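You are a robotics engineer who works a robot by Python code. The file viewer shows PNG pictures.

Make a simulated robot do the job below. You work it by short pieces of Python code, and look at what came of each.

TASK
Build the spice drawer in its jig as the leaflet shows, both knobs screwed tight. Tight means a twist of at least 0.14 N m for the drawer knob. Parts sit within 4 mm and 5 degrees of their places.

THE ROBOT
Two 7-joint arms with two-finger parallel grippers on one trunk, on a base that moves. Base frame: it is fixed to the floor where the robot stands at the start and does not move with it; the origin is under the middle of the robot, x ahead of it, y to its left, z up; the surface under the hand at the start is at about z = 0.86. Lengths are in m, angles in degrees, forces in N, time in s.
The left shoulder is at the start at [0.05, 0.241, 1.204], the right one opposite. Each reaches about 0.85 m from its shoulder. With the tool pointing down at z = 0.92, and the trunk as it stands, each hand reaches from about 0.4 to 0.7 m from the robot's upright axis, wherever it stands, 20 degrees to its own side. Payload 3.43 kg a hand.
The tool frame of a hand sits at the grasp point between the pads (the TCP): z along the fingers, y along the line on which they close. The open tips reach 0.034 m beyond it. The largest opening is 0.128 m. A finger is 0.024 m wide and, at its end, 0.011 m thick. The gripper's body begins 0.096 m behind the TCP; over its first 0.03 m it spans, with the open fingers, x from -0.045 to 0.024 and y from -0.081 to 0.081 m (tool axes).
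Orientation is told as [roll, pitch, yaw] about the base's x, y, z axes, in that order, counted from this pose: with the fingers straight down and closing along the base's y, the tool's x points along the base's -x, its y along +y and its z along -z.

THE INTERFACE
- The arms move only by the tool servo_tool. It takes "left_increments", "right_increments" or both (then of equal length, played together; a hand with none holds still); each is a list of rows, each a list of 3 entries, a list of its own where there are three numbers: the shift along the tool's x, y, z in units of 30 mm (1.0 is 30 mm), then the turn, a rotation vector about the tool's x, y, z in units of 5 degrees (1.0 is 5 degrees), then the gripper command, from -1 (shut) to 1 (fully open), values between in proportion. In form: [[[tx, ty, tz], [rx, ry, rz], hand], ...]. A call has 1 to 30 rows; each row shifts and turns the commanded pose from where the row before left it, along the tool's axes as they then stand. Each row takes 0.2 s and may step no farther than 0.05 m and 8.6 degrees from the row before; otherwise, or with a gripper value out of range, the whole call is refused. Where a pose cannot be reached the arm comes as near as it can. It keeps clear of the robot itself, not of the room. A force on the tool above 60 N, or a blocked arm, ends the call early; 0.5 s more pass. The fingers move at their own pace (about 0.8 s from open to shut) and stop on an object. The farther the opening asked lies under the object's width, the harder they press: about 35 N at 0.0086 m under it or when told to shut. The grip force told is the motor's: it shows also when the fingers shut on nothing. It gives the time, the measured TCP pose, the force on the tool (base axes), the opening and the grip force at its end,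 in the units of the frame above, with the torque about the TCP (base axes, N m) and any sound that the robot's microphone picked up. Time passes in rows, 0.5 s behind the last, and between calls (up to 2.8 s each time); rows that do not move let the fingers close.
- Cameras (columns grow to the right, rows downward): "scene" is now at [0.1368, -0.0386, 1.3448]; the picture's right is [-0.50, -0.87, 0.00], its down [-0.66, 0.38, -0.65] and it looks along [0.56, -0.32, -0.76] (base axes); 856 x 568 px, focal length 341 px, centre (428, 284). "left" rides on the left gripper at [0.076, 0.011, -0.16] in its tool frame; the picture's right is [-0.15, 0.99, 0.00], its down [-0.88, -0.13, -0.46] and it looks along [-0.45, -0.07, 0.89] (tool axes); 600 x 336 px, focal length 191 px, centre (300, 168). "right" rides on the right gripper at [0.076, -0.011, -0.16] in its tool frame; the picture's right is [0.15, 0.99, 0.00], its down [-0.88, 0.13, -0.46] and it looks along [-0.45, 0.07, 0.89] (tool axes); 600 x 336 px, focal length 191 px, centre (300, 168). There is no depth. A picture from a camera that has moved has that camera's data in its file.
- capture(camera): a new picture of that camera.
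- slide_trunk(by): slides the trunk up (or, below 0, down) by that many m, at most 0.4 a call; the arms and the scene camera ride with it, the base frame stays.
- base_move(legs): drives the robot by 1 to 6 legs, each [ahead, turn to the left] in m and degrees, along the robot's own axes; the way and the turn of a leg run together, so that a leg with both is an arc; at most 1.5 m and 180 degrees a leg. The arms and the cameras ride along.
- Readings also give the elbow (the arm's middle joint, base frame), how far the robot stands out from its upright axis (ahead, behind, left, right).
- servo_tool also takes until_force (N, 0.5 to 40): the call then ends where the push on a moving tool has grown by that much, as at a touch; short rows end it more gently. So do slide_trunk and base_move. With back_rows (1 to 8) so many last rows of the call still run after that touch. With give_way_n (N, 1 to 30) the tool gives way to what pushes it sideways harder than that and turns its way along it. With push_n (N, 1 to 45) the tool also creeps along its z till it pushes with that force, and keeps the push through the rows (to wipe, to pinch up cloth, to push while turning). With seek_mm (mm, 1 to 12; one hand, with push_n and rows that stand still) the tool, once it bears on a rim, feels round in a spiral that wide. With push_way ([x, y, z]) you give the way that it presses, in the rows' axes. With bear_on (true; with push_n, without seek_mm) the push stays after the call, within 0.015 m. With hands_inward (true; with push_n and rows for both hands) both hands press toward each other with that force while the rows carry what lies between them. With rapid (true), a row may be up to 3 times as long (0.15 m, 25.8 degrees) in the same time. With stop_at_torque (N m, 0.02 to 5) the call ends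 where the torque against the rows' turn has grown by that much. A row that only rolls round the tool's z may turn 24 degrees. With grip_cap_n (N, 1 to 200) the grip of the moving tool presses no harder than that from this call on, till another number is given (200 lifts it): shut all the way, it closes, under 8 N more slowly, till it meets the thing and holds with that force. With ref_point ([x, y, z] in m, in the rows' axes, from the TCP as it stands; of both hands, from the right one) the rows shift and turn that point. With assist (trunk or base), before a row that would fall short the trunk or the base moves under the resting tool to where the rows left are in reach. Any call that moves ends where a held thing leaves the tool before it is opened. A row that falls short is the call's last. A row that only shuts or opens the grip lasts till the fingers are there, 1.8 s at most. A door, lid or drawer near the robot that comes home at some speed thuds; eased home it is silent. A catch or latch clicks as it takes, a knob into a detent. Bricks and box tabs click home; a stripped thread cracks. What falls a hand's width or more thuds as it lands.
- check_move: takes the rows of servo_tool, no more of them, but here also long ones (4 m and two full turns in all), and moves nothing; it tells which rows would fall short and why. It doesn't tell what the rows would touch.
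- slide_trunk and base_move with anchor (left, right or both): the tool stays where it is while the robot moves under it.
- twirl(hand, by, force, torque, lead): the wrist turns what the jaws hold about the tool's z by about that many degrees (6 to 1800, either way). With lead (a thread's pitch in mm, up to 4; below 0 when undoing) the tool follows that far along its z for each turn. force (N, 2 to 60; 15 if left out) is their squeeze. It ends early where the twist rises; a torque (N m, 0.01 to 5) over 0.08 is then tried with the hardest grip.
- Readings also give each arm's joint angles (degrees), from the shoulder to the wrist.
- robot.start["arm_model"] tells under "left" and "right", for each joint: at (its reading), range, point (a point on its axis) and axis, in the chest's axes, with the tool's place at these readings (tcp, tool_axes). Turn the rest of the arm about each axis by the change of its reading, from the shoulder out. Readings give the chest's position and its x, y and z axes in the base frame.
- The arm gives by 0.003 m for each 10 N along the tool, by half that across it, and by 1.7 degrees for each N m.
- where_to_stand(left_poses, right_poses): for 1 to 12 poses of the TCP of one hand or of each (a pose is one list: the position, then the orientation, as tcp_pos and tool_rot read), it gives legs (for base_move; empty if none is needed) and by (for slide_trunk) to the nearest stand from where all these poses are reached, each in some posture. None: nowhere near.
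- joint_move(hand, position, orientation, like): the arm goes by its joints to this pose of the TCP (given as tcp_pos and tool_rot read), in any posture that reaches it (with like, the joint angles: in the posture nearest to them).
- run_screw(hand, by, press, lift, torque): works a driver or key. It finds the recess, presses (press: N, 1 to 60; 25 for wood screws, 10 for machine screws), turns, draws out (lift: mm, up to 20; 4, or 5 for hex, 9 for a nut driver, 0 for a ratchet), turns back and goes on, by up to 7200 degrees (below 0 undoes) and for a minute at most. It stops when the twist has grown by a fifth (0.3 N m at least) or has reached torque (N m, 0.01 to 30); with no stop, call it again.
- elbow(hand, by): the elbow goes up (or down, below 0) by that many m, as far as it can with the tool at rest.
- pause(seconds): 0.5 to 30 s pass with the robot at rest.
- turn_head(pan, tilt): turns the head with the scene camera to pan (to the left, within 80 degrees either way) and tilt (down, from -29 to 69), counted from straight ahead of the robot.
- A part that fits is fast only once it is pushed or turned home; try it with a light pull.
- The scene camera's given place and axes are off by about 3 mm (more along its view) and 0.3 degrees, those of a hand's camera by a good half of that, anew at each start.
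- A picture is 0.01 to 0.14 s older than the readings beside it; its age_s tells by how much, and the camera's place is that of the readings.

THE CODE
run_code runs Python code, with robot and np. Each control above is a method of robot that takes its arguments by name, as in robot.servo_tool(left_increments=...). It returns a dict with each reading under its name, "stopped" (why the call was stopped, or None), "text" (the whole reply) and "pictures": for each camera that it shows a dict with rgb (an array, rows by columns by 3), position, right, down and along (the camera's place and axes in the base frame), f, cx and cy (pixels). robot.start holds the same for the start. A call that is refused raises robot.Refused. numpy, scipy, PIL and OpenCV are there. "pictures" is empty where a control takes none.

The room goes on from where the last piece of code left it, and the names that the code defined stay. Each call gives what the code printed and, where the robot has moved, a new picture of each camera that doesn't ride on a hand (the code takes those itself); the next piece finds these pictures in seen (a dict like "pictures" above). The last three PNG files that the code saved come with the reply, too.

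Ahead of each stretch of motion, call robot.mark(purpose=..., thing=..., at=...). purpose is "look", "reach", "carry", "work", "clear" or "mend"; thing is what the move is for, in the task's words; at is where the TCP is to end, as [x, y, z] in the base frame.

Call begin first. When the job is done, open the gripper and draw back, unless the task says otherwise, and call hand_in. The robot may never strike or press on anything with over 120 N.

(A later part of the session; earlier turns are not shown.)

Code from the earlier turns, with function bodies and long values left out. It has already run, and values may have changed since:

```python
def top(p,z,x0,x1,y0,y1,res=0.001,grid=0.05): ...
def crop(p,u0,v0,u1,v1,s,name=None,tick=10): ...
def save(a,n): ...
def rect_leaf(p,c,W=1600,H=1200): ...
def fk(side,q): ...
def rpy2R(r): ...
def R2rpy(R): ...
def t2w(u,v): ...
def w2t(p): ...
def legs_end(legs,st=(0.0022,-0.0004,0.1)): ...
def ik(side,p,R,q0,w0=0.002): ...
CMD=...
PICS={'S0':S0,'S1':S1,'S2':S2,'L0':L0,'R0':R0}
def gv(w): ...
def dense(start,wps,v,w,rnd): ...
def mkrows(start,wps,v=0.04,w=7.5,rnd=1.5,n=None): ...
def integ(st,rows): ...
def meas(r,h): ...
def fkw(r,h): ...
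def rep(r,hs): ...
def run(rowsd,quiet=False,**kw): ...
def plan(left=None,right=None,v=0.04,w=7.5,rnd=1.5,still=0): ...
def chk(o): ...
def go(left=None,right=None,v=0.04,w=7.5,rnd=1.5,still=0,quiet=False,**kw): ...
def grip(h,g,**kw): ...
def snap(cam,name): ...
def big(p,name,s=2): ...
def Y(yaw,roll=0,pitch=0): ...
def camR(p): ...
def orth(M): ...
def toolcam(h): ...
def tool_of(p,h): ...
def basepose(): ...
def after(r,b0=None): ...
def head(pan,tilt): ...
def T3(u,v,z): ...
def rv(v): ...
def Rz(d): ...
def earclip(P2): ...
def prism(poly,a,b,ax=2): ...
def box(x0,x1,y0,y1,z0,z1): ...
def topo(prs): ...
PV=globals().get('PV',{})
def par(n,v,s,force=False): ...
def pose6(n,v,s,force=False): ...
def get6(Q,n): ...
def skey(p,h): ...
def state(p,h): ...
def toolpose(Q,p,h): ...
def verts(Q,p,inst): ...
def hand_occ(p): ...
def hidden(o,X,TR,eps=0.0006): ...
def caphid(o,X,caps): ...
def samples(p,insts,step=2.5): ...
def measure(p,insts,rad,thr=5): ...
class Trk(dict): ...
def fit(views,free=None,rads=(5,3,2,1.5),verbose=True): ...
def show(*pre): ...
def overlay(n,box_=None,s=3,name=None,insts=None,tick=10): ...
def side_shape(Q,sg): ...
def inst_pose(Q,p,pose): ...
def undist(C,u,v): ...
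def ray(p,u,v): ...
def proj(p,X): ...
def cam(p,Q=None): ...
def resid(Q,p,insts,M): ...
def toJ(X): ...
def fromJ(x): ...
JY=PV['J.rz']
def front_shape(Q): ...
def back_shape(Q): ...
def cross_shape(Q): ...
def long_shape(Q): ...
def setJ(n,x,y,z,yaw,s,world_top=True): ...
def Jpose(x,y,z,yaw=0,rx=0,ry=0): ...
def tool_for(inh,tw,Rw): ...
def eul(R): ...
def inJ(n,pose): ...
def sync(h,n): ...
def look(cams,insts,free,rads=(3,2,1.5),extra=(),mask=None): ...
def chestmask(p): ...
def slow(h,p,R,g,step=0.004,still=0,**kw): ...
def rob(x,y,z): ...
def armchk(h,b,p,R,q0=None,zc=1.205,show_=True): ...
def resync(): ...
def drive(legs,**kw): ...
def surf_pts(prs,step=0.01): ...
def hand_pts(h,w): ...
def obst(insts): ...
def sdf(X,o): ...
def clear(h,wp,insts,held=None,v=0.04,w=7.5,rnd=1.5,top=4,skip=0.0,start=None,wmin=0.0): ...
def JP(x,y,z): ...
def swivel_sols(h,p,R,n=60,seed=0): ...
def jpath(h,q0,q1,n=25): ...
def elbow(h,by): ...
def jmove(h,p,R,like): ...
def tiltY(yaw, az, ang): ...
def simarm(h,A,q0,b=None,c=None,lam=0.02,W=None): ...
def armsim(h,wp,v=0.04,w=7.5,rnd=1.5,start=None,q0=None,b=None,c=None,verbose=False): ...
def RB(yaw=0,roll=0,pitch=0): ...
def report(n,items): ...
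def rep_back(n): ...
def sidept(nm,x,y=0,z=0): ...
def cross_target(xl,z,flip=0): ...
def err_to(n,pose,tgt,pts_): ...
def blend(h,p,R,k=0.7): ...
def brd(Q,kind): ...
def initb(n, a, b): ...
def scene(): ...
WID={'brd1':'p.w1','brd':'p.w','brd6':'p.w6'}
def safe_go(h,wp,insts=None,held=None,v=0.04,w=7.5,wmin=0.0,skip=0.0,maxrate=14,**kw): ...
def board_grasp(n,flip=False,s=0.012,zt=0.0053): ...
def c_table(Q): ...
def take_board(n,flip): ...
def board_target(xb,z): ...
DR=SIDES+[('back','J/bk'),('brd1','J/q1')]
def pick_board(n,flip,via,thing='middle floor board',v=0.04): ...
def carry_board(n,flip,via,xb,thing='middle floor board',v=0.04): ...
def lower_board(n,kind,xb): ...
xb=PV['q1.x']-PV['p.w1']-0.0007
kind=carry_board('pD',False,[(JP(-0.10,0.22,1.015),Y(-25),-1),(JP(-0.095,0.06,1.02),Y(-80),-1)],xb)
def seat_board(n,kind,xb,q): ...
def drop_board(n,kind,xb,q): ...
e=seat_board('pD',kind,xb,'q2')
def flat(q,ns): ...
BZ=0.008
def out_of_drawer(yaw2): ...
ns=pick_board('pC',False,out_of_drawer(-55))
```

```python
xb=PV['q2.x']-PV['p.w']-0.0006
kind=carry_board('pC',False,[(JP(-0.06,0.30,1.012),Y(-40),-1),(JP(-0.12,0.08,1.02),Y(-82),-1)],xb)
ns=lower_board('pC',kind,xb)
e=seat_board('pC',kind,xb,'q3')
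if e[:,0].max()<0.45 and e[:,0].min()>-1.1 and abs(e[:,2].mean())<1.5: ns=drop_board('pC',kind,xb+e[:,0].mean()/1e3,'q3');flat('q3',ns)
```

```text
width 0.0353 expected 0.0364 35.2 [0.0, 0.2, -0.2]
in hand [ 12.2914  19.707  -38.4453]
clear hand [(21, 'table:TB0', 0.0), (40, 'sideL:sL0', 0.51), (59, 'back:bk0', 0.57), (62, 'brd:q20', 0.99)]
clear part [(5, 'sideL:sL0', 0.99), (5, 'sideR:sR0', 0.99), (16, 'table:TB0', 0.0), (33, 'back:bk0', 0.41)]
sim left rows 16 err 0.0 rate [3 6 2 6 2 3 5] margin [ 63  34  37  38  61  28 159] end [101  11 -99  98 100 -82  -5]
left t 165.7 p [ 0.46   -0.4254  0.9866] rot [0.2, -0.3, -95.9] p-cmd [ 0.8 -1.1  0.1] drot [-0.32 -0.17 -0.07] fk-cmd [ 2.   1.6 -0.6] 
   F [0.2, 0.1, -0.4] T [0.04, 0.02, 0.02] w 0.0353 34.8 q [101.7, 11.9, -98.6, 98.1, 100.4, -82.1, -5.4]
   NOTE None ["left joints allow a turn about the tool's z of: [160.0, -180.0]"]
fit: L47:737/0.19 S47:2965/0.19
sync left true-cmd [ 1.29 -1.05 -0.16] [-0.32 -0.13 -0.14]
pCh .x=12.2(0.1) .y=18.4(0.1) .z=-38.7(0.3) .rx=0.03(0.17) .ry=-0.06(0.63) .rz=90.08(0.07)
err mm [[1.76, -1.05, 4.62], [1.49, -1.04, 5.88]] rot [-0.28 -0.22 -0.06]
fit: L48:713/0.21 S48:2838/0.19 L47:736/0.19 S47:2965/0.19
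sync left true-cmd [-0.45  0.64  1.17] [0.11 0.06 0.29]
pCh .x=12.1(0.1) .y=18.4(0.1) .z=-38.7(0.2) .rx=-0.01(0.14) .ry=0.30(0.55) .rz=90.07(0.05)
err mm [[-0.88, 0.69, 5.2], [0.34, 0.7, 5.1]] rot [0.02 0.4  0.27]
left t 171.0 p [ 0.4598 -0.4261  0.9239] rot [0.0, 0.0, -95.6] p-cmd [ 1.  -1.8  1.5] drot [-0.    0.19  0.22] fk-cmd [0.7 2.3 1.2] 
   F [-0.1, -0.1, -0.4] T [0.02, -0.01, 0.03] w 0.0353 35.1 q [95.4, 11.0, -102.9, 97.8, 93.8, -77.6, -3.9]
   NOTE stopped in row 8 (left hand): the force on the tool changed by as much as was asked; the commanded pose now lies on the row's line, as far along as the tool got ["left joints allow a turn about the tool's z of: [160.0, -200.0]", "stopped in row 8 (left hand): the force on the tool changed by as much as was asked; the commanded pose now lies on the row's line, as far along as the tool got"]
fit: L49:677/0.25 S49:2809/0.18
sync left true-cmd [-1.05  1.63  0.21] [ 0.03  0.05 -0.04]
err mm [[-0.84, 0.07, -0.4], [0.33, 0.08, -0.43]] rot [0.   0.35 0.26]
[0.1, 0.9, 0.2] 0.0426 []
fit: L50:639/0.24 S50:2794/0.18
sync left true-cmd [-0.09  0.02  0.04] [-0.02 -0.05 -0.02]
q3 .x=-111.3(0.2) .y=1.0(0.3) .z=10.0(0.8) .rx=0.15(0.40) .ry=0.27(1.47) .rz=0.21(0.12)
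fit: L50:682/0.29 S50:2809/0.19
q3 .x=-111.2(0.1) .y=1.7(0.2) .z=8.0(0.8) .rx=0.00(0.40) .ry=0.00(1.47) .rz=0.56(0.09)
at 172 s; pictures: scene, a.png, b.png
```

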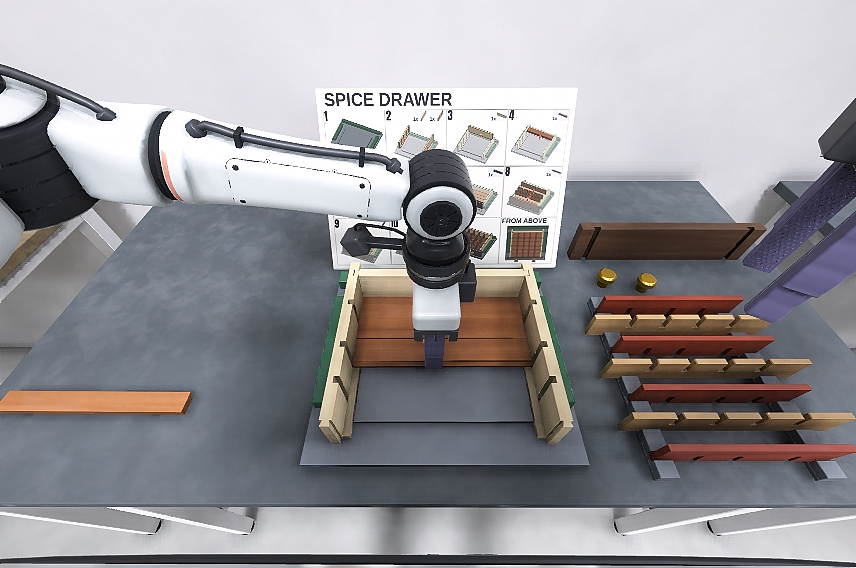

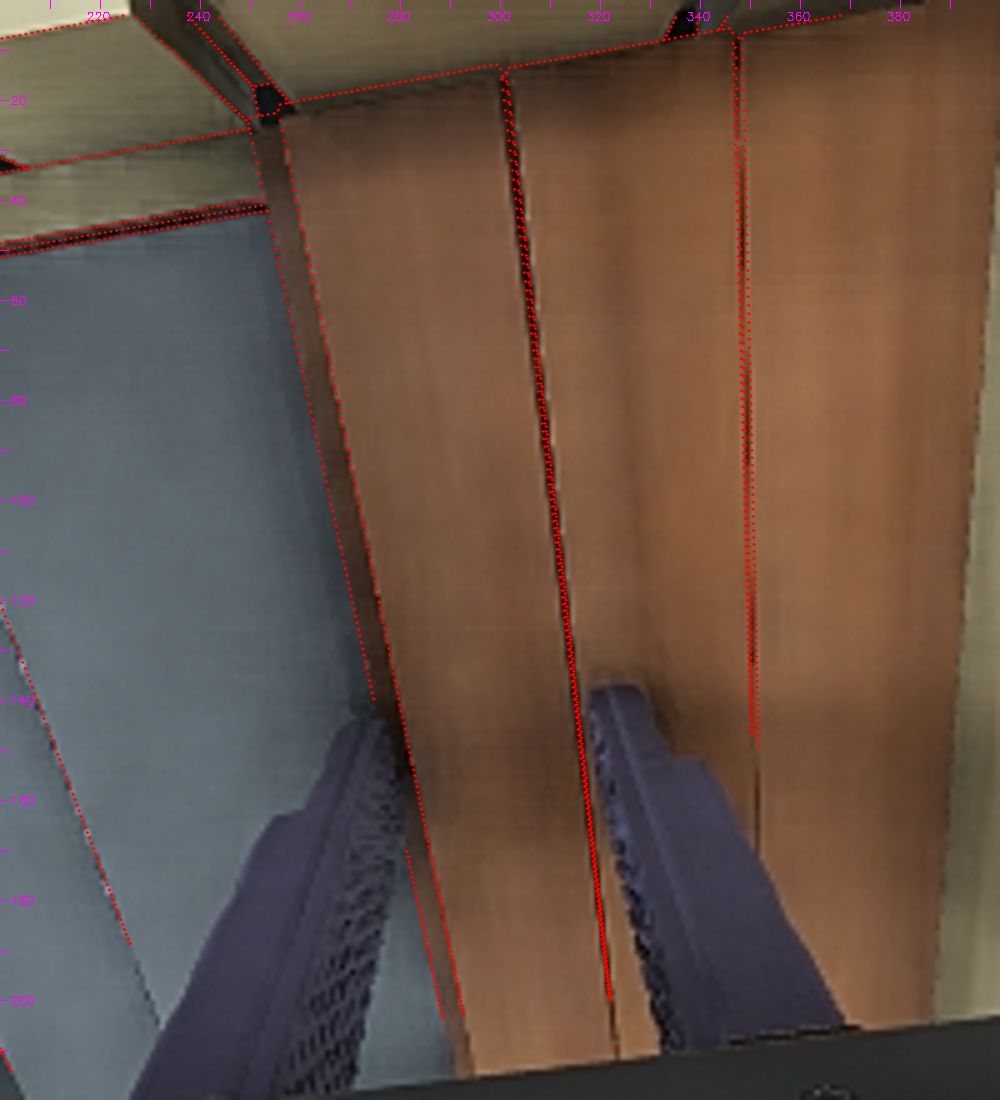

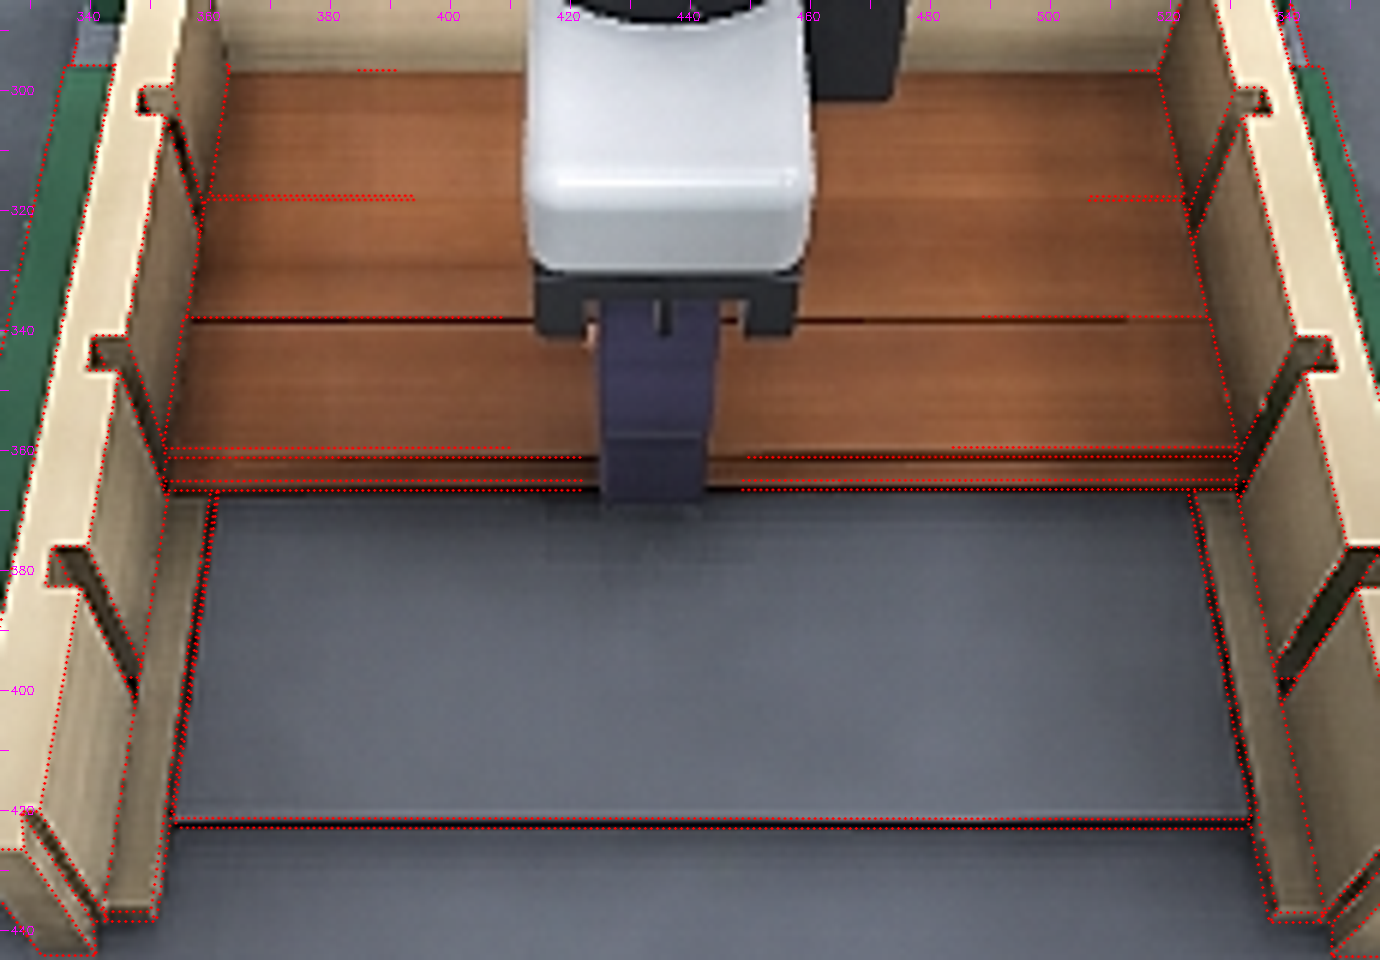

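```python
pose6('q3',[-0.1116,0.0003,0.008,0,0,0.25],[.002,.001,0,0,0,.3],True)
tt,Rc=CMD['left'][0].copy(),CMD['left'][1].copy();g0=CMD['left'][2]
b0=basepose();lift=rob(0.40,0.12,1.05)
Ql=armsim('left',[(tt+[0,0,0.03],Rc,g0,0.015),(tt+[0,0,0.08],Rc,g0),(lift,RB(-90),g0)])
bw=JP(-0.516,0.36,0);bF=np.array([bw[0],bw[1],JY-91.5]);cF=[bw[0],bw[1],1.203]
def robF(x,y,z): return Rz(bF[2])@np.array([x,y,0])+[bF[0],bF[1],z]
st=[robF(0.40,0.12,1.05),Y(bF[2]-90),g0];print(toJ(st[0]))
for flip in(True,False):
    g,Rg,w=board_grasp('pE',flip);print('flip',flip,toJ(g),R2rpy(Rg))
    ys=(-160,-125,-100) if flip else (-100,-20,60)
    wp=[(JP(-0.12,0.08,1.05),Y(JY+ys[0]),g0),(JP(0.05,0.33,1.04),Y(JY+ys[1]),g0),(JP(0.2,0.38,1.0),Y(JY+ys[2]),g0),(g+[0,0,0.05],Rg,g0),(g,Rg,g0)]
    Q=armsim('left',wp,v=0.03,start=st,q0=Ql[-1,:7],b=bF,c=cF,verbose=flip)
    ys=(-110,-170,-240,-270) if flip else (80,20,-60,-90)
    wp=[(g+[0,0,0.05],Rg,g0),(JP(0.12,0.40,1.0),Y(JY+ys[0]),g0),(JP(-0.05,0.28,1.02),Y(JY+ys[1]),g0),(JP(-0.14,0.08,1.02),Y(JY+ys[2]),g0),(JP(-0.167,0,1.0),Y(JY+ys[3]),g0),(JP(-0.167,0,0.925),Y(JY+ys[3]),g0),(JP(-0.204,0,0.925),Y(JY+ys[3]),g0)]
    Q=armsim('left',wp,v=0.03,start=[g,Rg,g0],q0=Q[-1,:7],b=bF,c=cF,verbose=flip)
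```

```text
sim left rows 8 err 0.0 rate [3 7 3 5 3 3 3] margin [ 62  34  44  33  58  24 157] end [108  35 -94 111 106 -91 -15]
[-0.4066 -0.043   0.1772]
flip True [0.2809 0.3853 0.0269] [  0.       0.     -95.6614]
sim left rows 32 err 15.9 rate [ 6  6  7 10  5  4  4] margin [54  0 52  8 59  0 98] end [114 127 -95  51  70 -92 -74]
    [-0.407 -0.043  0.177] [107.  35. -95. 111. 105. -90. -15.   0.]
    [-0.372 -0.028  0.177] [108.  43. -95. 116. 105. -91. -14.   0.]
    [-0.317 -0.005  0.177] [109.  55. -95. 124. 105. -93. -14.   0.]
    [-0.262  0.019  0.177] [111.  67. -95. 129. 105. -96. -16.   0.]
    [-0.207  0.043  0.177] [ 113.   80.  -95.  132.  105. -100.  -21.    0.]
    [-0.152  0.066  0.177] [ 114.   92.  -94.  133.  103. -105.  -29.    0.]
    [-0.106  0.101  0.176] [ 115.  104.  -92.  134.  101. -110.  -34.    0.]
    [-0.072  0.151  0.174] [ 113.  117.  -86.  136.  101. -114.  -38.    0.]
    [-0.038  0.2    0.172] [ 108.  129.  -79.  135.   99. -115.  -45.    0.]
    [-0.004  0.25   0.17 ] [ 105.  140.  -76.  131.   97. -115.  -53.    0.]
    [0.029 0.3   0.168] [ 103.  147.  -75.  125.   94. -115.  -60.    3.]
    [0.071 0.337 0.162] [ 103.  147.  -76.  114.   89. -115.  -64.   14.]
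    [0.126 0.355 0.147] [ 107.  146.  -78.  103.   81. -114.  -67.    0.]
    [0.182 0.374 0.132] [ 106.  142.  -79.   89.   76. -110.  -68.    0.]
    [0.234 0.382 0.106] [ 106.  135.  -83.   72.   73. -104.  -70.    0.]
    [0.278 0.385 0.071] [109. 127. -88.  55.  71. -97. -73.   0.]
    [0.281 0.385 0.028] [114. 127. -95.  51.  70. -92. -74.   0.]
sim left rows 34 err 43.0 rate [19  6  6 11 13 16  7] margin [56  0 44  0 65  0 36] end [  94   76 -103  126   85  -82 -128]
    [0.281 0.385 0.027] [114. 127. -95.  51.  70. -92. -74.   0.]
    [0.28  0.385 0.064] [110. 127. -89.  53.  70. -96. -73.   0.]
    [0.236 0.389 0.091] [ 107.  136.  -85.   71.   72. -102.  -71.    0.]
    [0.179 0.395 0.109] [ 107.  145.  -82.   89.   75. -107.  -71.    0.]
    [0.123 0.397 0.126] [ 104.  147.  -80.   96.   80. -111.  -72.   29.]
    [0.079 0.371 0.132] [ 101.  147.  -81.  107.   86. -111.  -74.   42.]
    [0.036 0.341 0.137] [ 100.  147.  -81.  119.   90. -111.  -76.   42.]
    [-0.006  0.311  0.142] [ 101.  147.  -80.  131.   94. -111.  -79.   33.]
    [-0.047  0.28   0.147] [ 103.  147.  -78.  141.   98. -111.  -83.   14.]
    [-0.069  0.238  0.147] [ 108.  140.  -81.  144.   99. -113.  -88.    3.]
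    [-0.088  0.195  0.147] [ 108.  128.  -85.  144.   99. -110.  -92.    3.]
    [-0.107  0.153  0.147] [ 108.  117.  -89.  143.   99. -107.  -96.    0.]
    [-0.127  0.11   0.147] [ 107.  106.  -91.  139.   99. -103. -103.    0.]
    [-0.144  0.068  0.144] [ 106.   95.  -94.  134.   98. -100. -114.    0.]
    [-0.158  0.028  0.134] [ 104.   87.  -96.  128.   96.  -96. -127.    0.]
    [-0.167  0.     0.109] [ 101.   82.  -99.  124.   92.  -91. -136.    0.]
    [-0.175 -0.     0.056] [  95.   80. -103.  124.   86.  -83. -134.    0.]
    [-0.204 -0.     0.052] [  94.   76. -103.  126.   85.  -82. -128.    0.]
flip False [0.2809 0.3613 0.0269] [ 0.      0.     84.3386]
sim left rows 39 err 20.2 rate [7 6 8 8 2 3 6] margin [51  0 49  8 58  0 63] end [119 126 -96  53  66 -94 109]
sim left rows 35 err 42.5 rate [10  6  5 10  5  6  7] margin [51  0 44  0 64  1 54] end [  94   76 -103  126   85  -82   52]
at 172 s; pictures: none, as the robot has not moved
```

```python
big(PICS['S50'],'a.png',2);big(PICS['S5'],'b.png',2);big(PICS['L1'],'c.png',2)
for n in ['S0','S1','S2','S3','S4','S5','L1','L2','L3','L4','L5']: print(n,np.round(toJ(PICS[n]['position']),3),np.round(PICS[n]['along'],2))
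```

```text
S0 [-0.489  0.363  0.472] [ 0.56 -0.32 -0.76]
S1 [-0.519  0.317  0.493] [ 0.31 -0.76 -0.57]
S2 [-0.479  0.4    0.479] [ 0.71 -0.02 -0.71]
S3 [-0.479  0.4    0.481] [ 0.71 -0.02 -0.71]
S4 [-0.479  0.4    0.476] [ 0.71 -0.02 -0.71]
S5 [-0.385 -0.143  0.467] [ 0.62  0.04 -0.79]
L1 [-0.265  0.449  0.288] [-0.11 -0.44 -0.89]
L2 [-0.268  0.449  0.218] [-0.12 -0.44 -0.89]
L3 [-0.269  0.45   0.218] [-0.12 -0.44 -0.89]
L4 [-0.17   0.455  0.358] [-0.45  0.06 -0.89]
L5 [-0.072 -0.073  0.358] [-0.46  0.04 -0.89]
at 172 s; pictures: a.png, b.png, c.png
```

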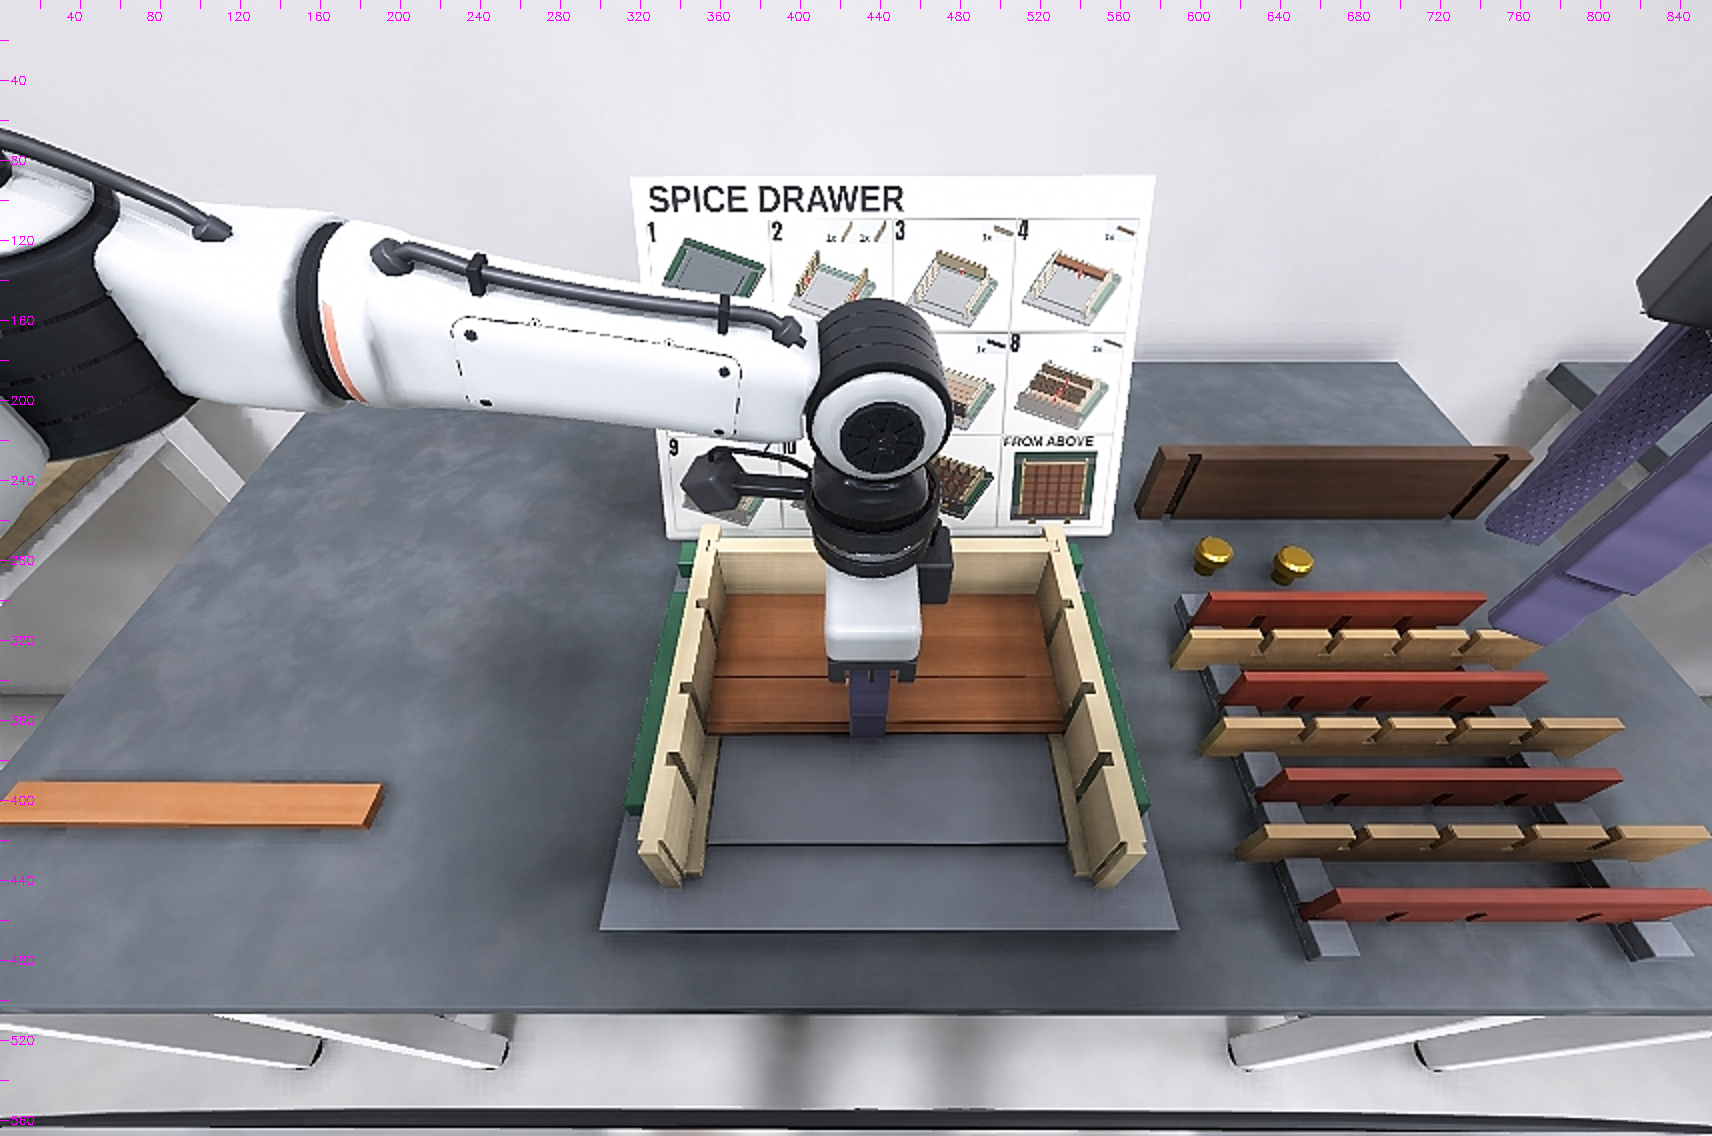

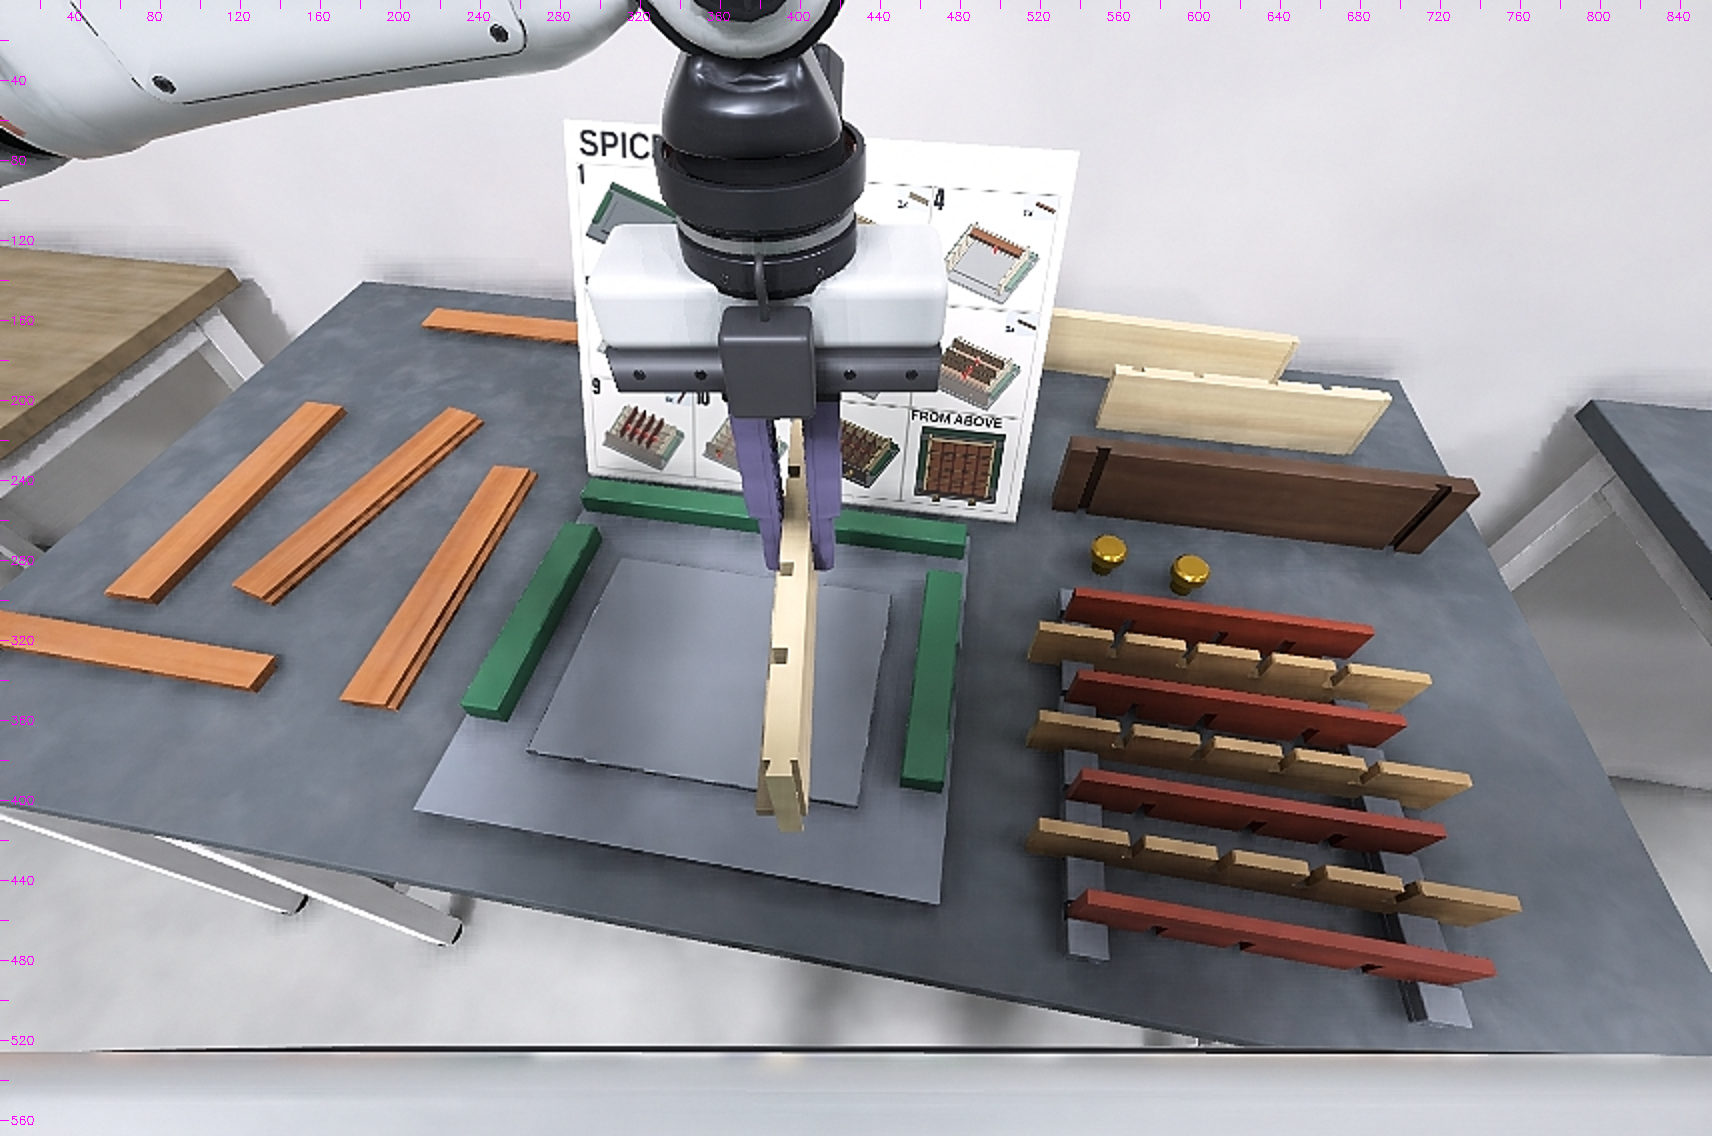

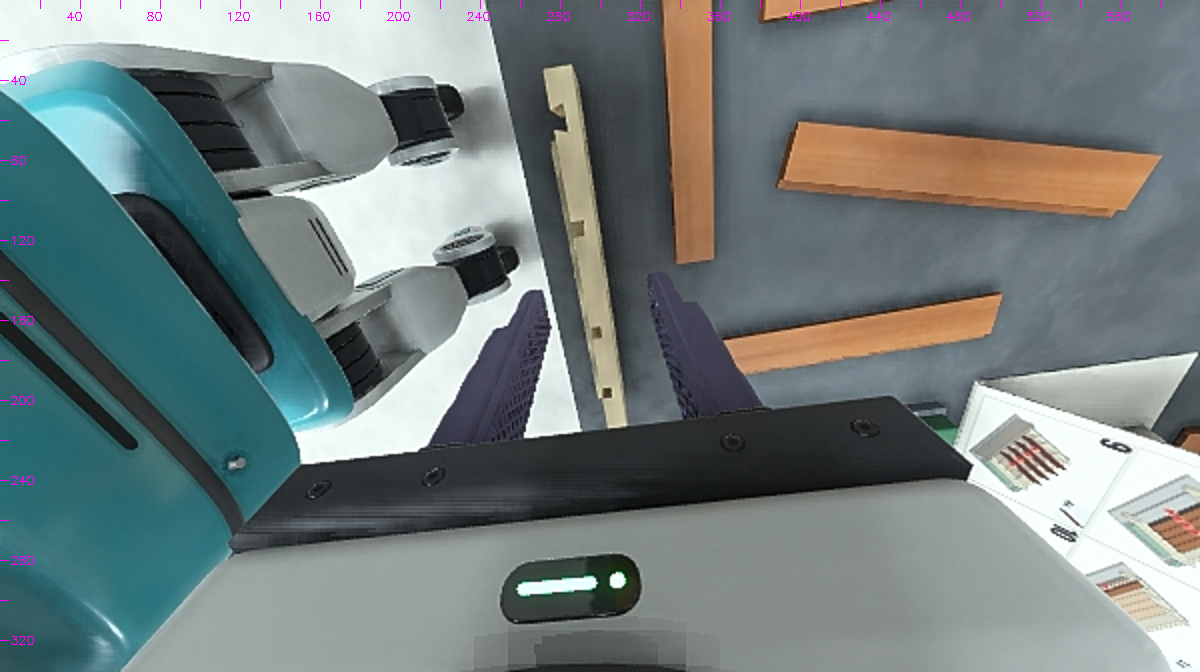

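```python
big(PICS['S4'],'a.png',2);crop(PICS['L1'],520,150,600,270,9,'b.png');big(PICS['L4'],'c.png',2)
```

```text
at 172 s; pictures: a.png, b.png, c.png
```

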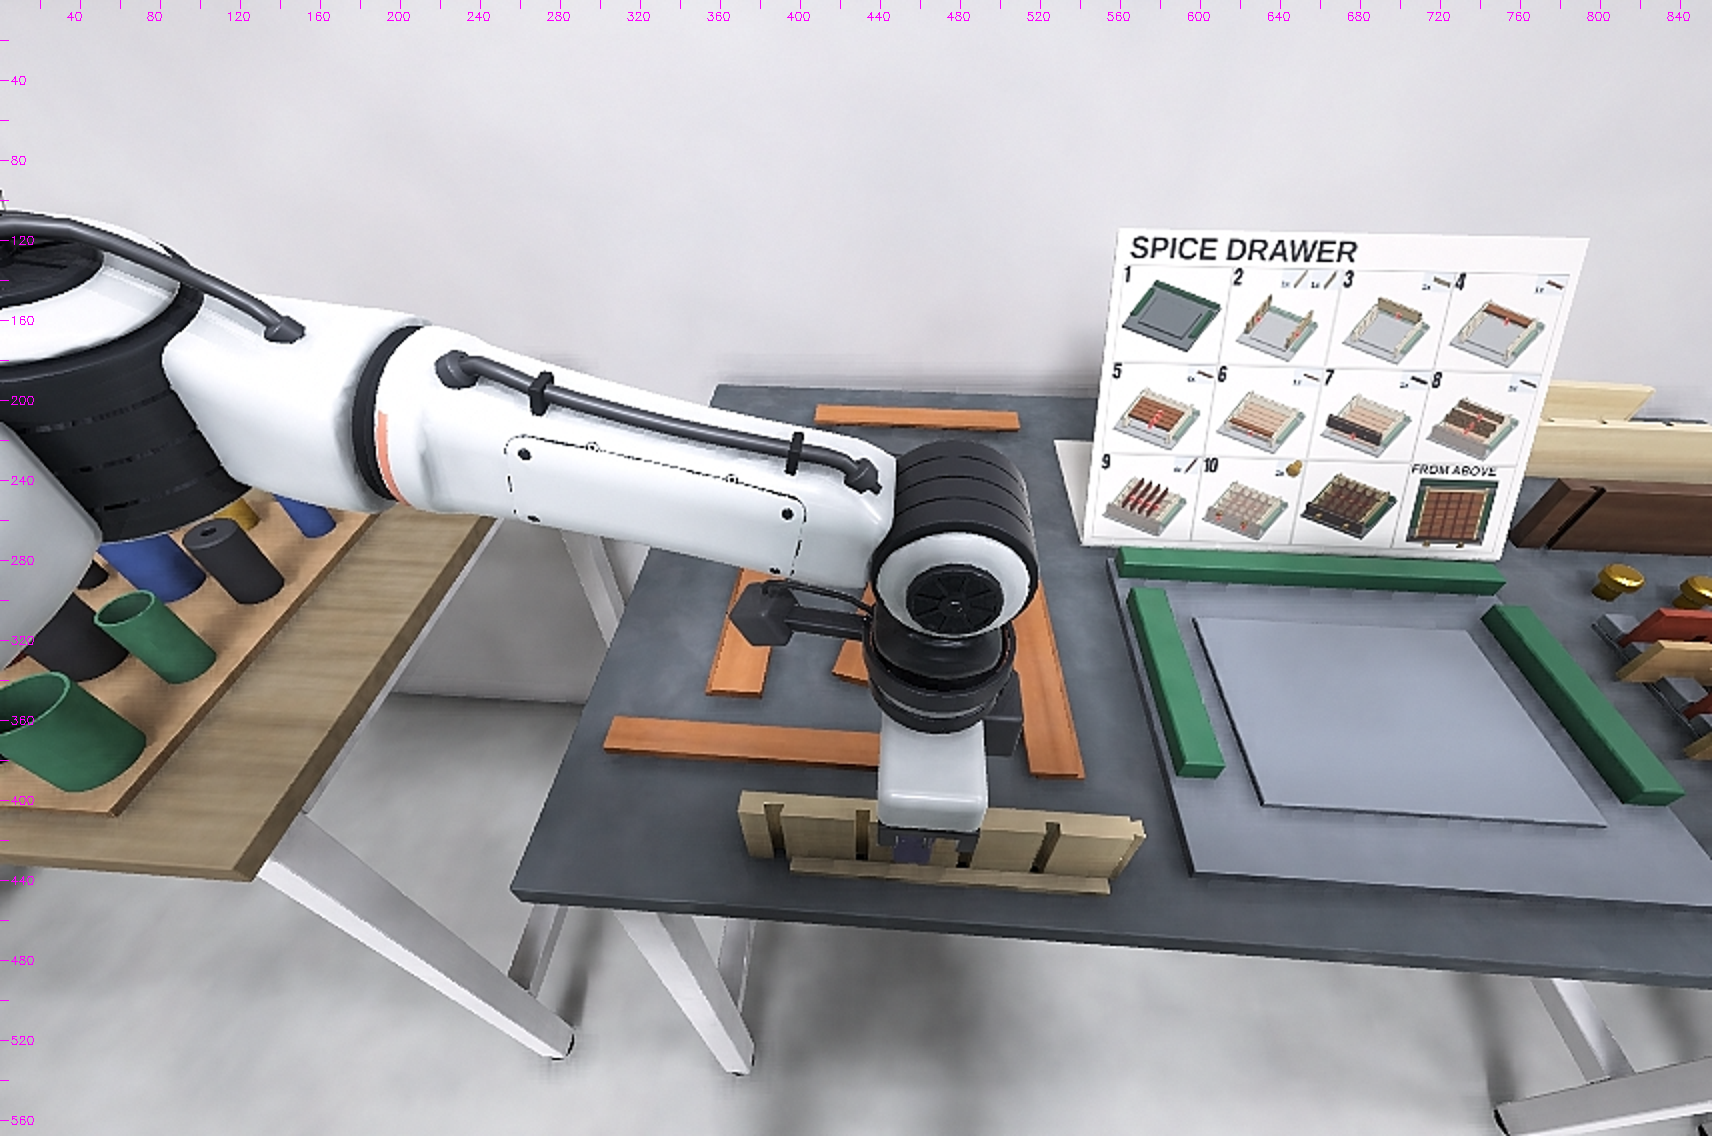

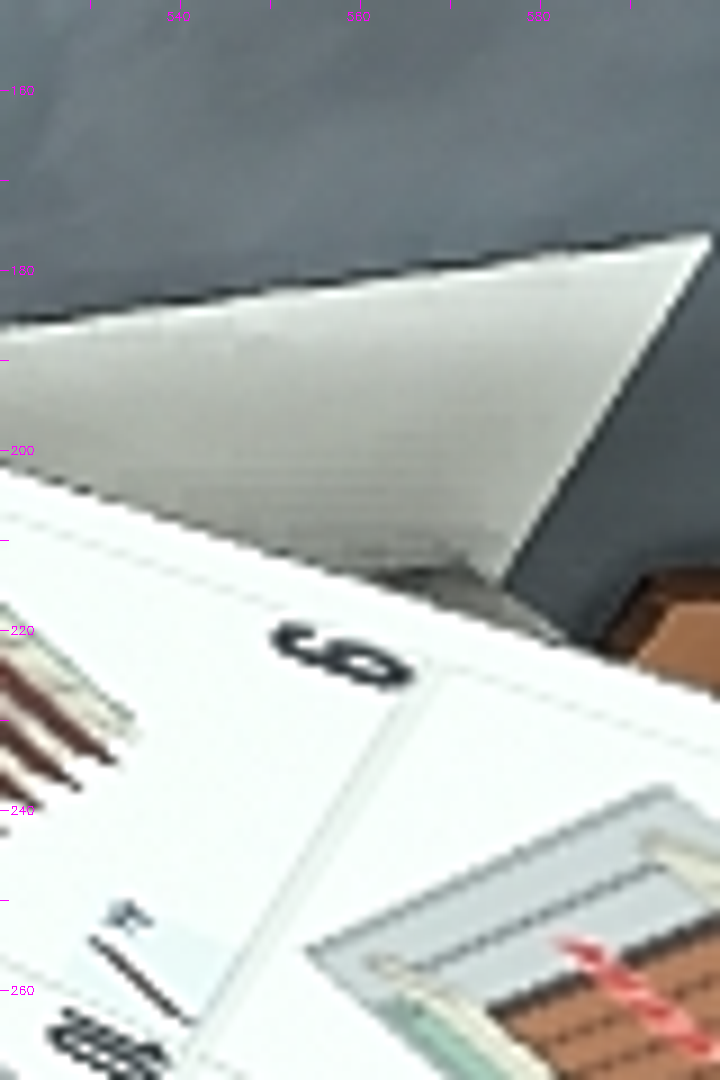

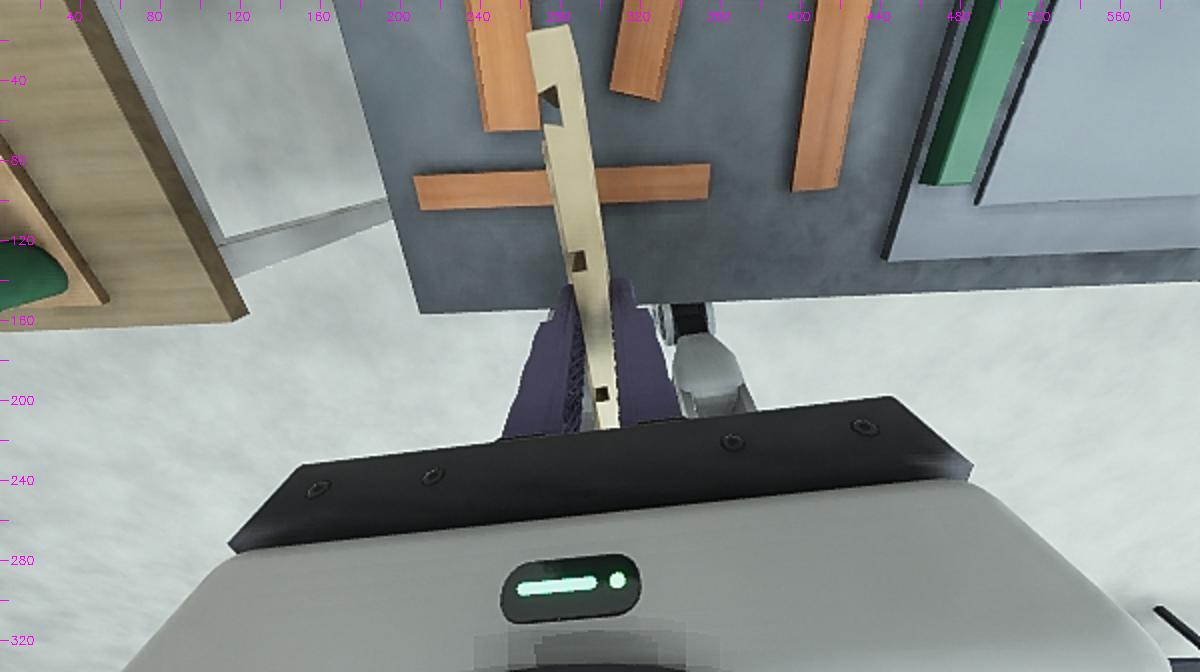

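```python
def standJ(x0,y0,hd):
    p=JP(x0,y0,0);return np.array([p[0],p[1],JY+hd]),np.array([p[0],p[1],1.2])
def moved(pose,b0,b1):
    R=Rz(b1[2]-b0[2]);return [R@(pose[0]-[b0[0],b0[1],0])+[b1[0],b1[1],0],R@pose[1],pose[2]]
g0=CMD['left'][2]
tt,Rc=CMD['left'][:2]
wpo=[(tt+[0,0,0.03],Rc,g0,0.015),(JP(-0.125,0.025,1.0),Y(JY-80),g0),(JP(-0.10,0.26,1.02),Y(JY+10),g0)]
clear('left',wpo,scene(),skip=0.15);Q0=armsim('left',wpo)
gE,RE,wE=board_grasp('pE',False);print(toJ(gE))
for y0,hd in [(0.2,-55),(0.25,-55),(0.3,-55),(0.25,-45),(0.3,-45),(0.25,-65),(0.3,-65),(0.3,-75)]:
    b,c=standJ(-0.516,y0,hd);st=moved(wpo[-1],basepose(),b);print('--',y0,hd,'hand at',np.round(toJ(st[0]),3))
    wp=[(JP(0.10,0.33,1.01),Y(JY+45),g0),(gE+[0,0,0.06],RE,g0),(gE,RE,g0)]
    Q=armsim('left',wp,start=st,q0=Q0[-1,:7],b=b,c=c)
    wp2=[(gE+[0,0,0.04],RE,-1),(JP(0.08,0.37,0.99),Y(JY+45),-1),(JP(-0.08,0.16,1.0),Y(JY-45),-1),(JP(-0.166,0.012,1.0),Y(JY-90),-1),(JP(-0.166,0.012,0.925),Y(JY-90),-1)]
    Q=armsim('left',wp2,start=wp[-1],q0=Q[-1,:7],b=b,c=c)
```

```text
clear hand [(28, 'brd:q20', 0.0), (28, 'brd:q30', 0.0), (30, 'sideL:sL0', 0.38), (34, 'brd1:q10', 0.0)]
sim left rows 17 err 0.0 rate [3 3 2 2 3 3 6] margin [ 59  34  41  34  61  28 106] end [ 111   52 -106  110  103  -87   66]
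[0.2809 0.3613 0.0269]
-- 0.2 -55 hand at [-0.075 -0.016  0.147]
sim left rows 21 err 0.0 rate [ 7  7  4 13  8  7  5] margin [50 36 24 23 58  6 64] end [ 102   82 -123   46  106  -76  106]
sim left rows 28 err 0.0 rate [ 7  8  4 14  9  6  5] margin [53 26 24  6 58  7 64] end [ 102   47 -111  126   89  -75   42]
-- 0.25 -55 hand at [-0.075  0.034  0.147]
sim left rows 21 err 0.0 rate [ 6  6  2 12  6  6  5] margin [50 43 27 26 58 10 58] end [  99   78 -120   48  106  -76  112]
sim left rows 28 err 0.0 rate [ 7  8  3 14  7  5  6] margin [53 33 27 12 58 10 58] end [ 100   40 -110  115   92  -75   39]
-- 0.3 -55 hand at [-0.075  0.084  0.147]
sim left rows 21 err 0.0 rate [ 6  6  2 12  5  6  5] margin [51 51 29 29 58 14 53] end [  97   73 -118   47  106  -76  117]
sim left rows 28 err 0.0 rate [ 7  7  3 14  6  4  7] margin [53 41 29 18 58 13 53] end [  99   32 -108  104   94  -75   36]
-- 0.25 -45 hand at [-0.044  0.113  0.147]
sim left rows 20 err 0.0 rate [ 6  7  1 15  4  4  4] margin [52 61 32 32 55 19 59] end [  90   58 -113   34  109  -78  109]
sim left rows 28 err 0.0 rate [ 7  8  3 16  5  4  6] margin [54 49 32 20 55 18 59] end [  98   26 -107  105   94  -75   33]
-- 0.3 -45 hand at [-0.044  0.163  0.147]
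sim left rows 20 err 0.0 rate [ 6  6  1 15  4  4  5] margin [54 69 33 29 54 22 55] end [  89   52 -112   31  110  -78  112]
sim left rows 28 err 0.0 rate [ 6  8  3 17  4  4  7] margin [54 41 32 27 54 22 55] end [  97   18 -106   93   96  -76   29]
-- 0.25 -65 hand at [-0.119 -0.04   0.147]
sim left rows 22 err 0.0 rate [ 2  7  8 12  6  8  5] margin [49 26 21 19 61  1 60] end [ 118   98 -126   53   92  -82  112]
sim left rows 28 err 0.0 rate [ 5  7  8 13  7  7  5] margin [50 17 21  4 64  3 60] end [ 103   54 -112  125   89  -76   44]
-- 0.3 -65 hand at [-0.119  0.01   0.147]
sim left rows 22 err 0.0 rate [ 4  6  6 11  6  8  5] margin [50 33 22 22 61  5 54] end [ 112   92 -125   54   97  -79  117]
sim left rows 28 err 0.0 rate [ 4  7  6 13  8  7  6] margin [52 24 22 10 64  6 54] end [ 101   47 -111  114   92  -75   41]
-- 0.3 -75 hand at [-0.175 -0.054  0.147]
sim left rows 24 err 0.0 rate [ 3  7  8 11  3  6  6] margin [49 17 33 14 61  0 58] end [ 121  110 -114   56   78  -89  113]
sim left rows 28 err 0.0 rate [ 5  7  7 12  6  5  5] margin [49  8 33  4 66  3 58] end [ 101   63 -111  124   88  -78   45]
at 172 s; pictures: none, as the robot has not moved
```

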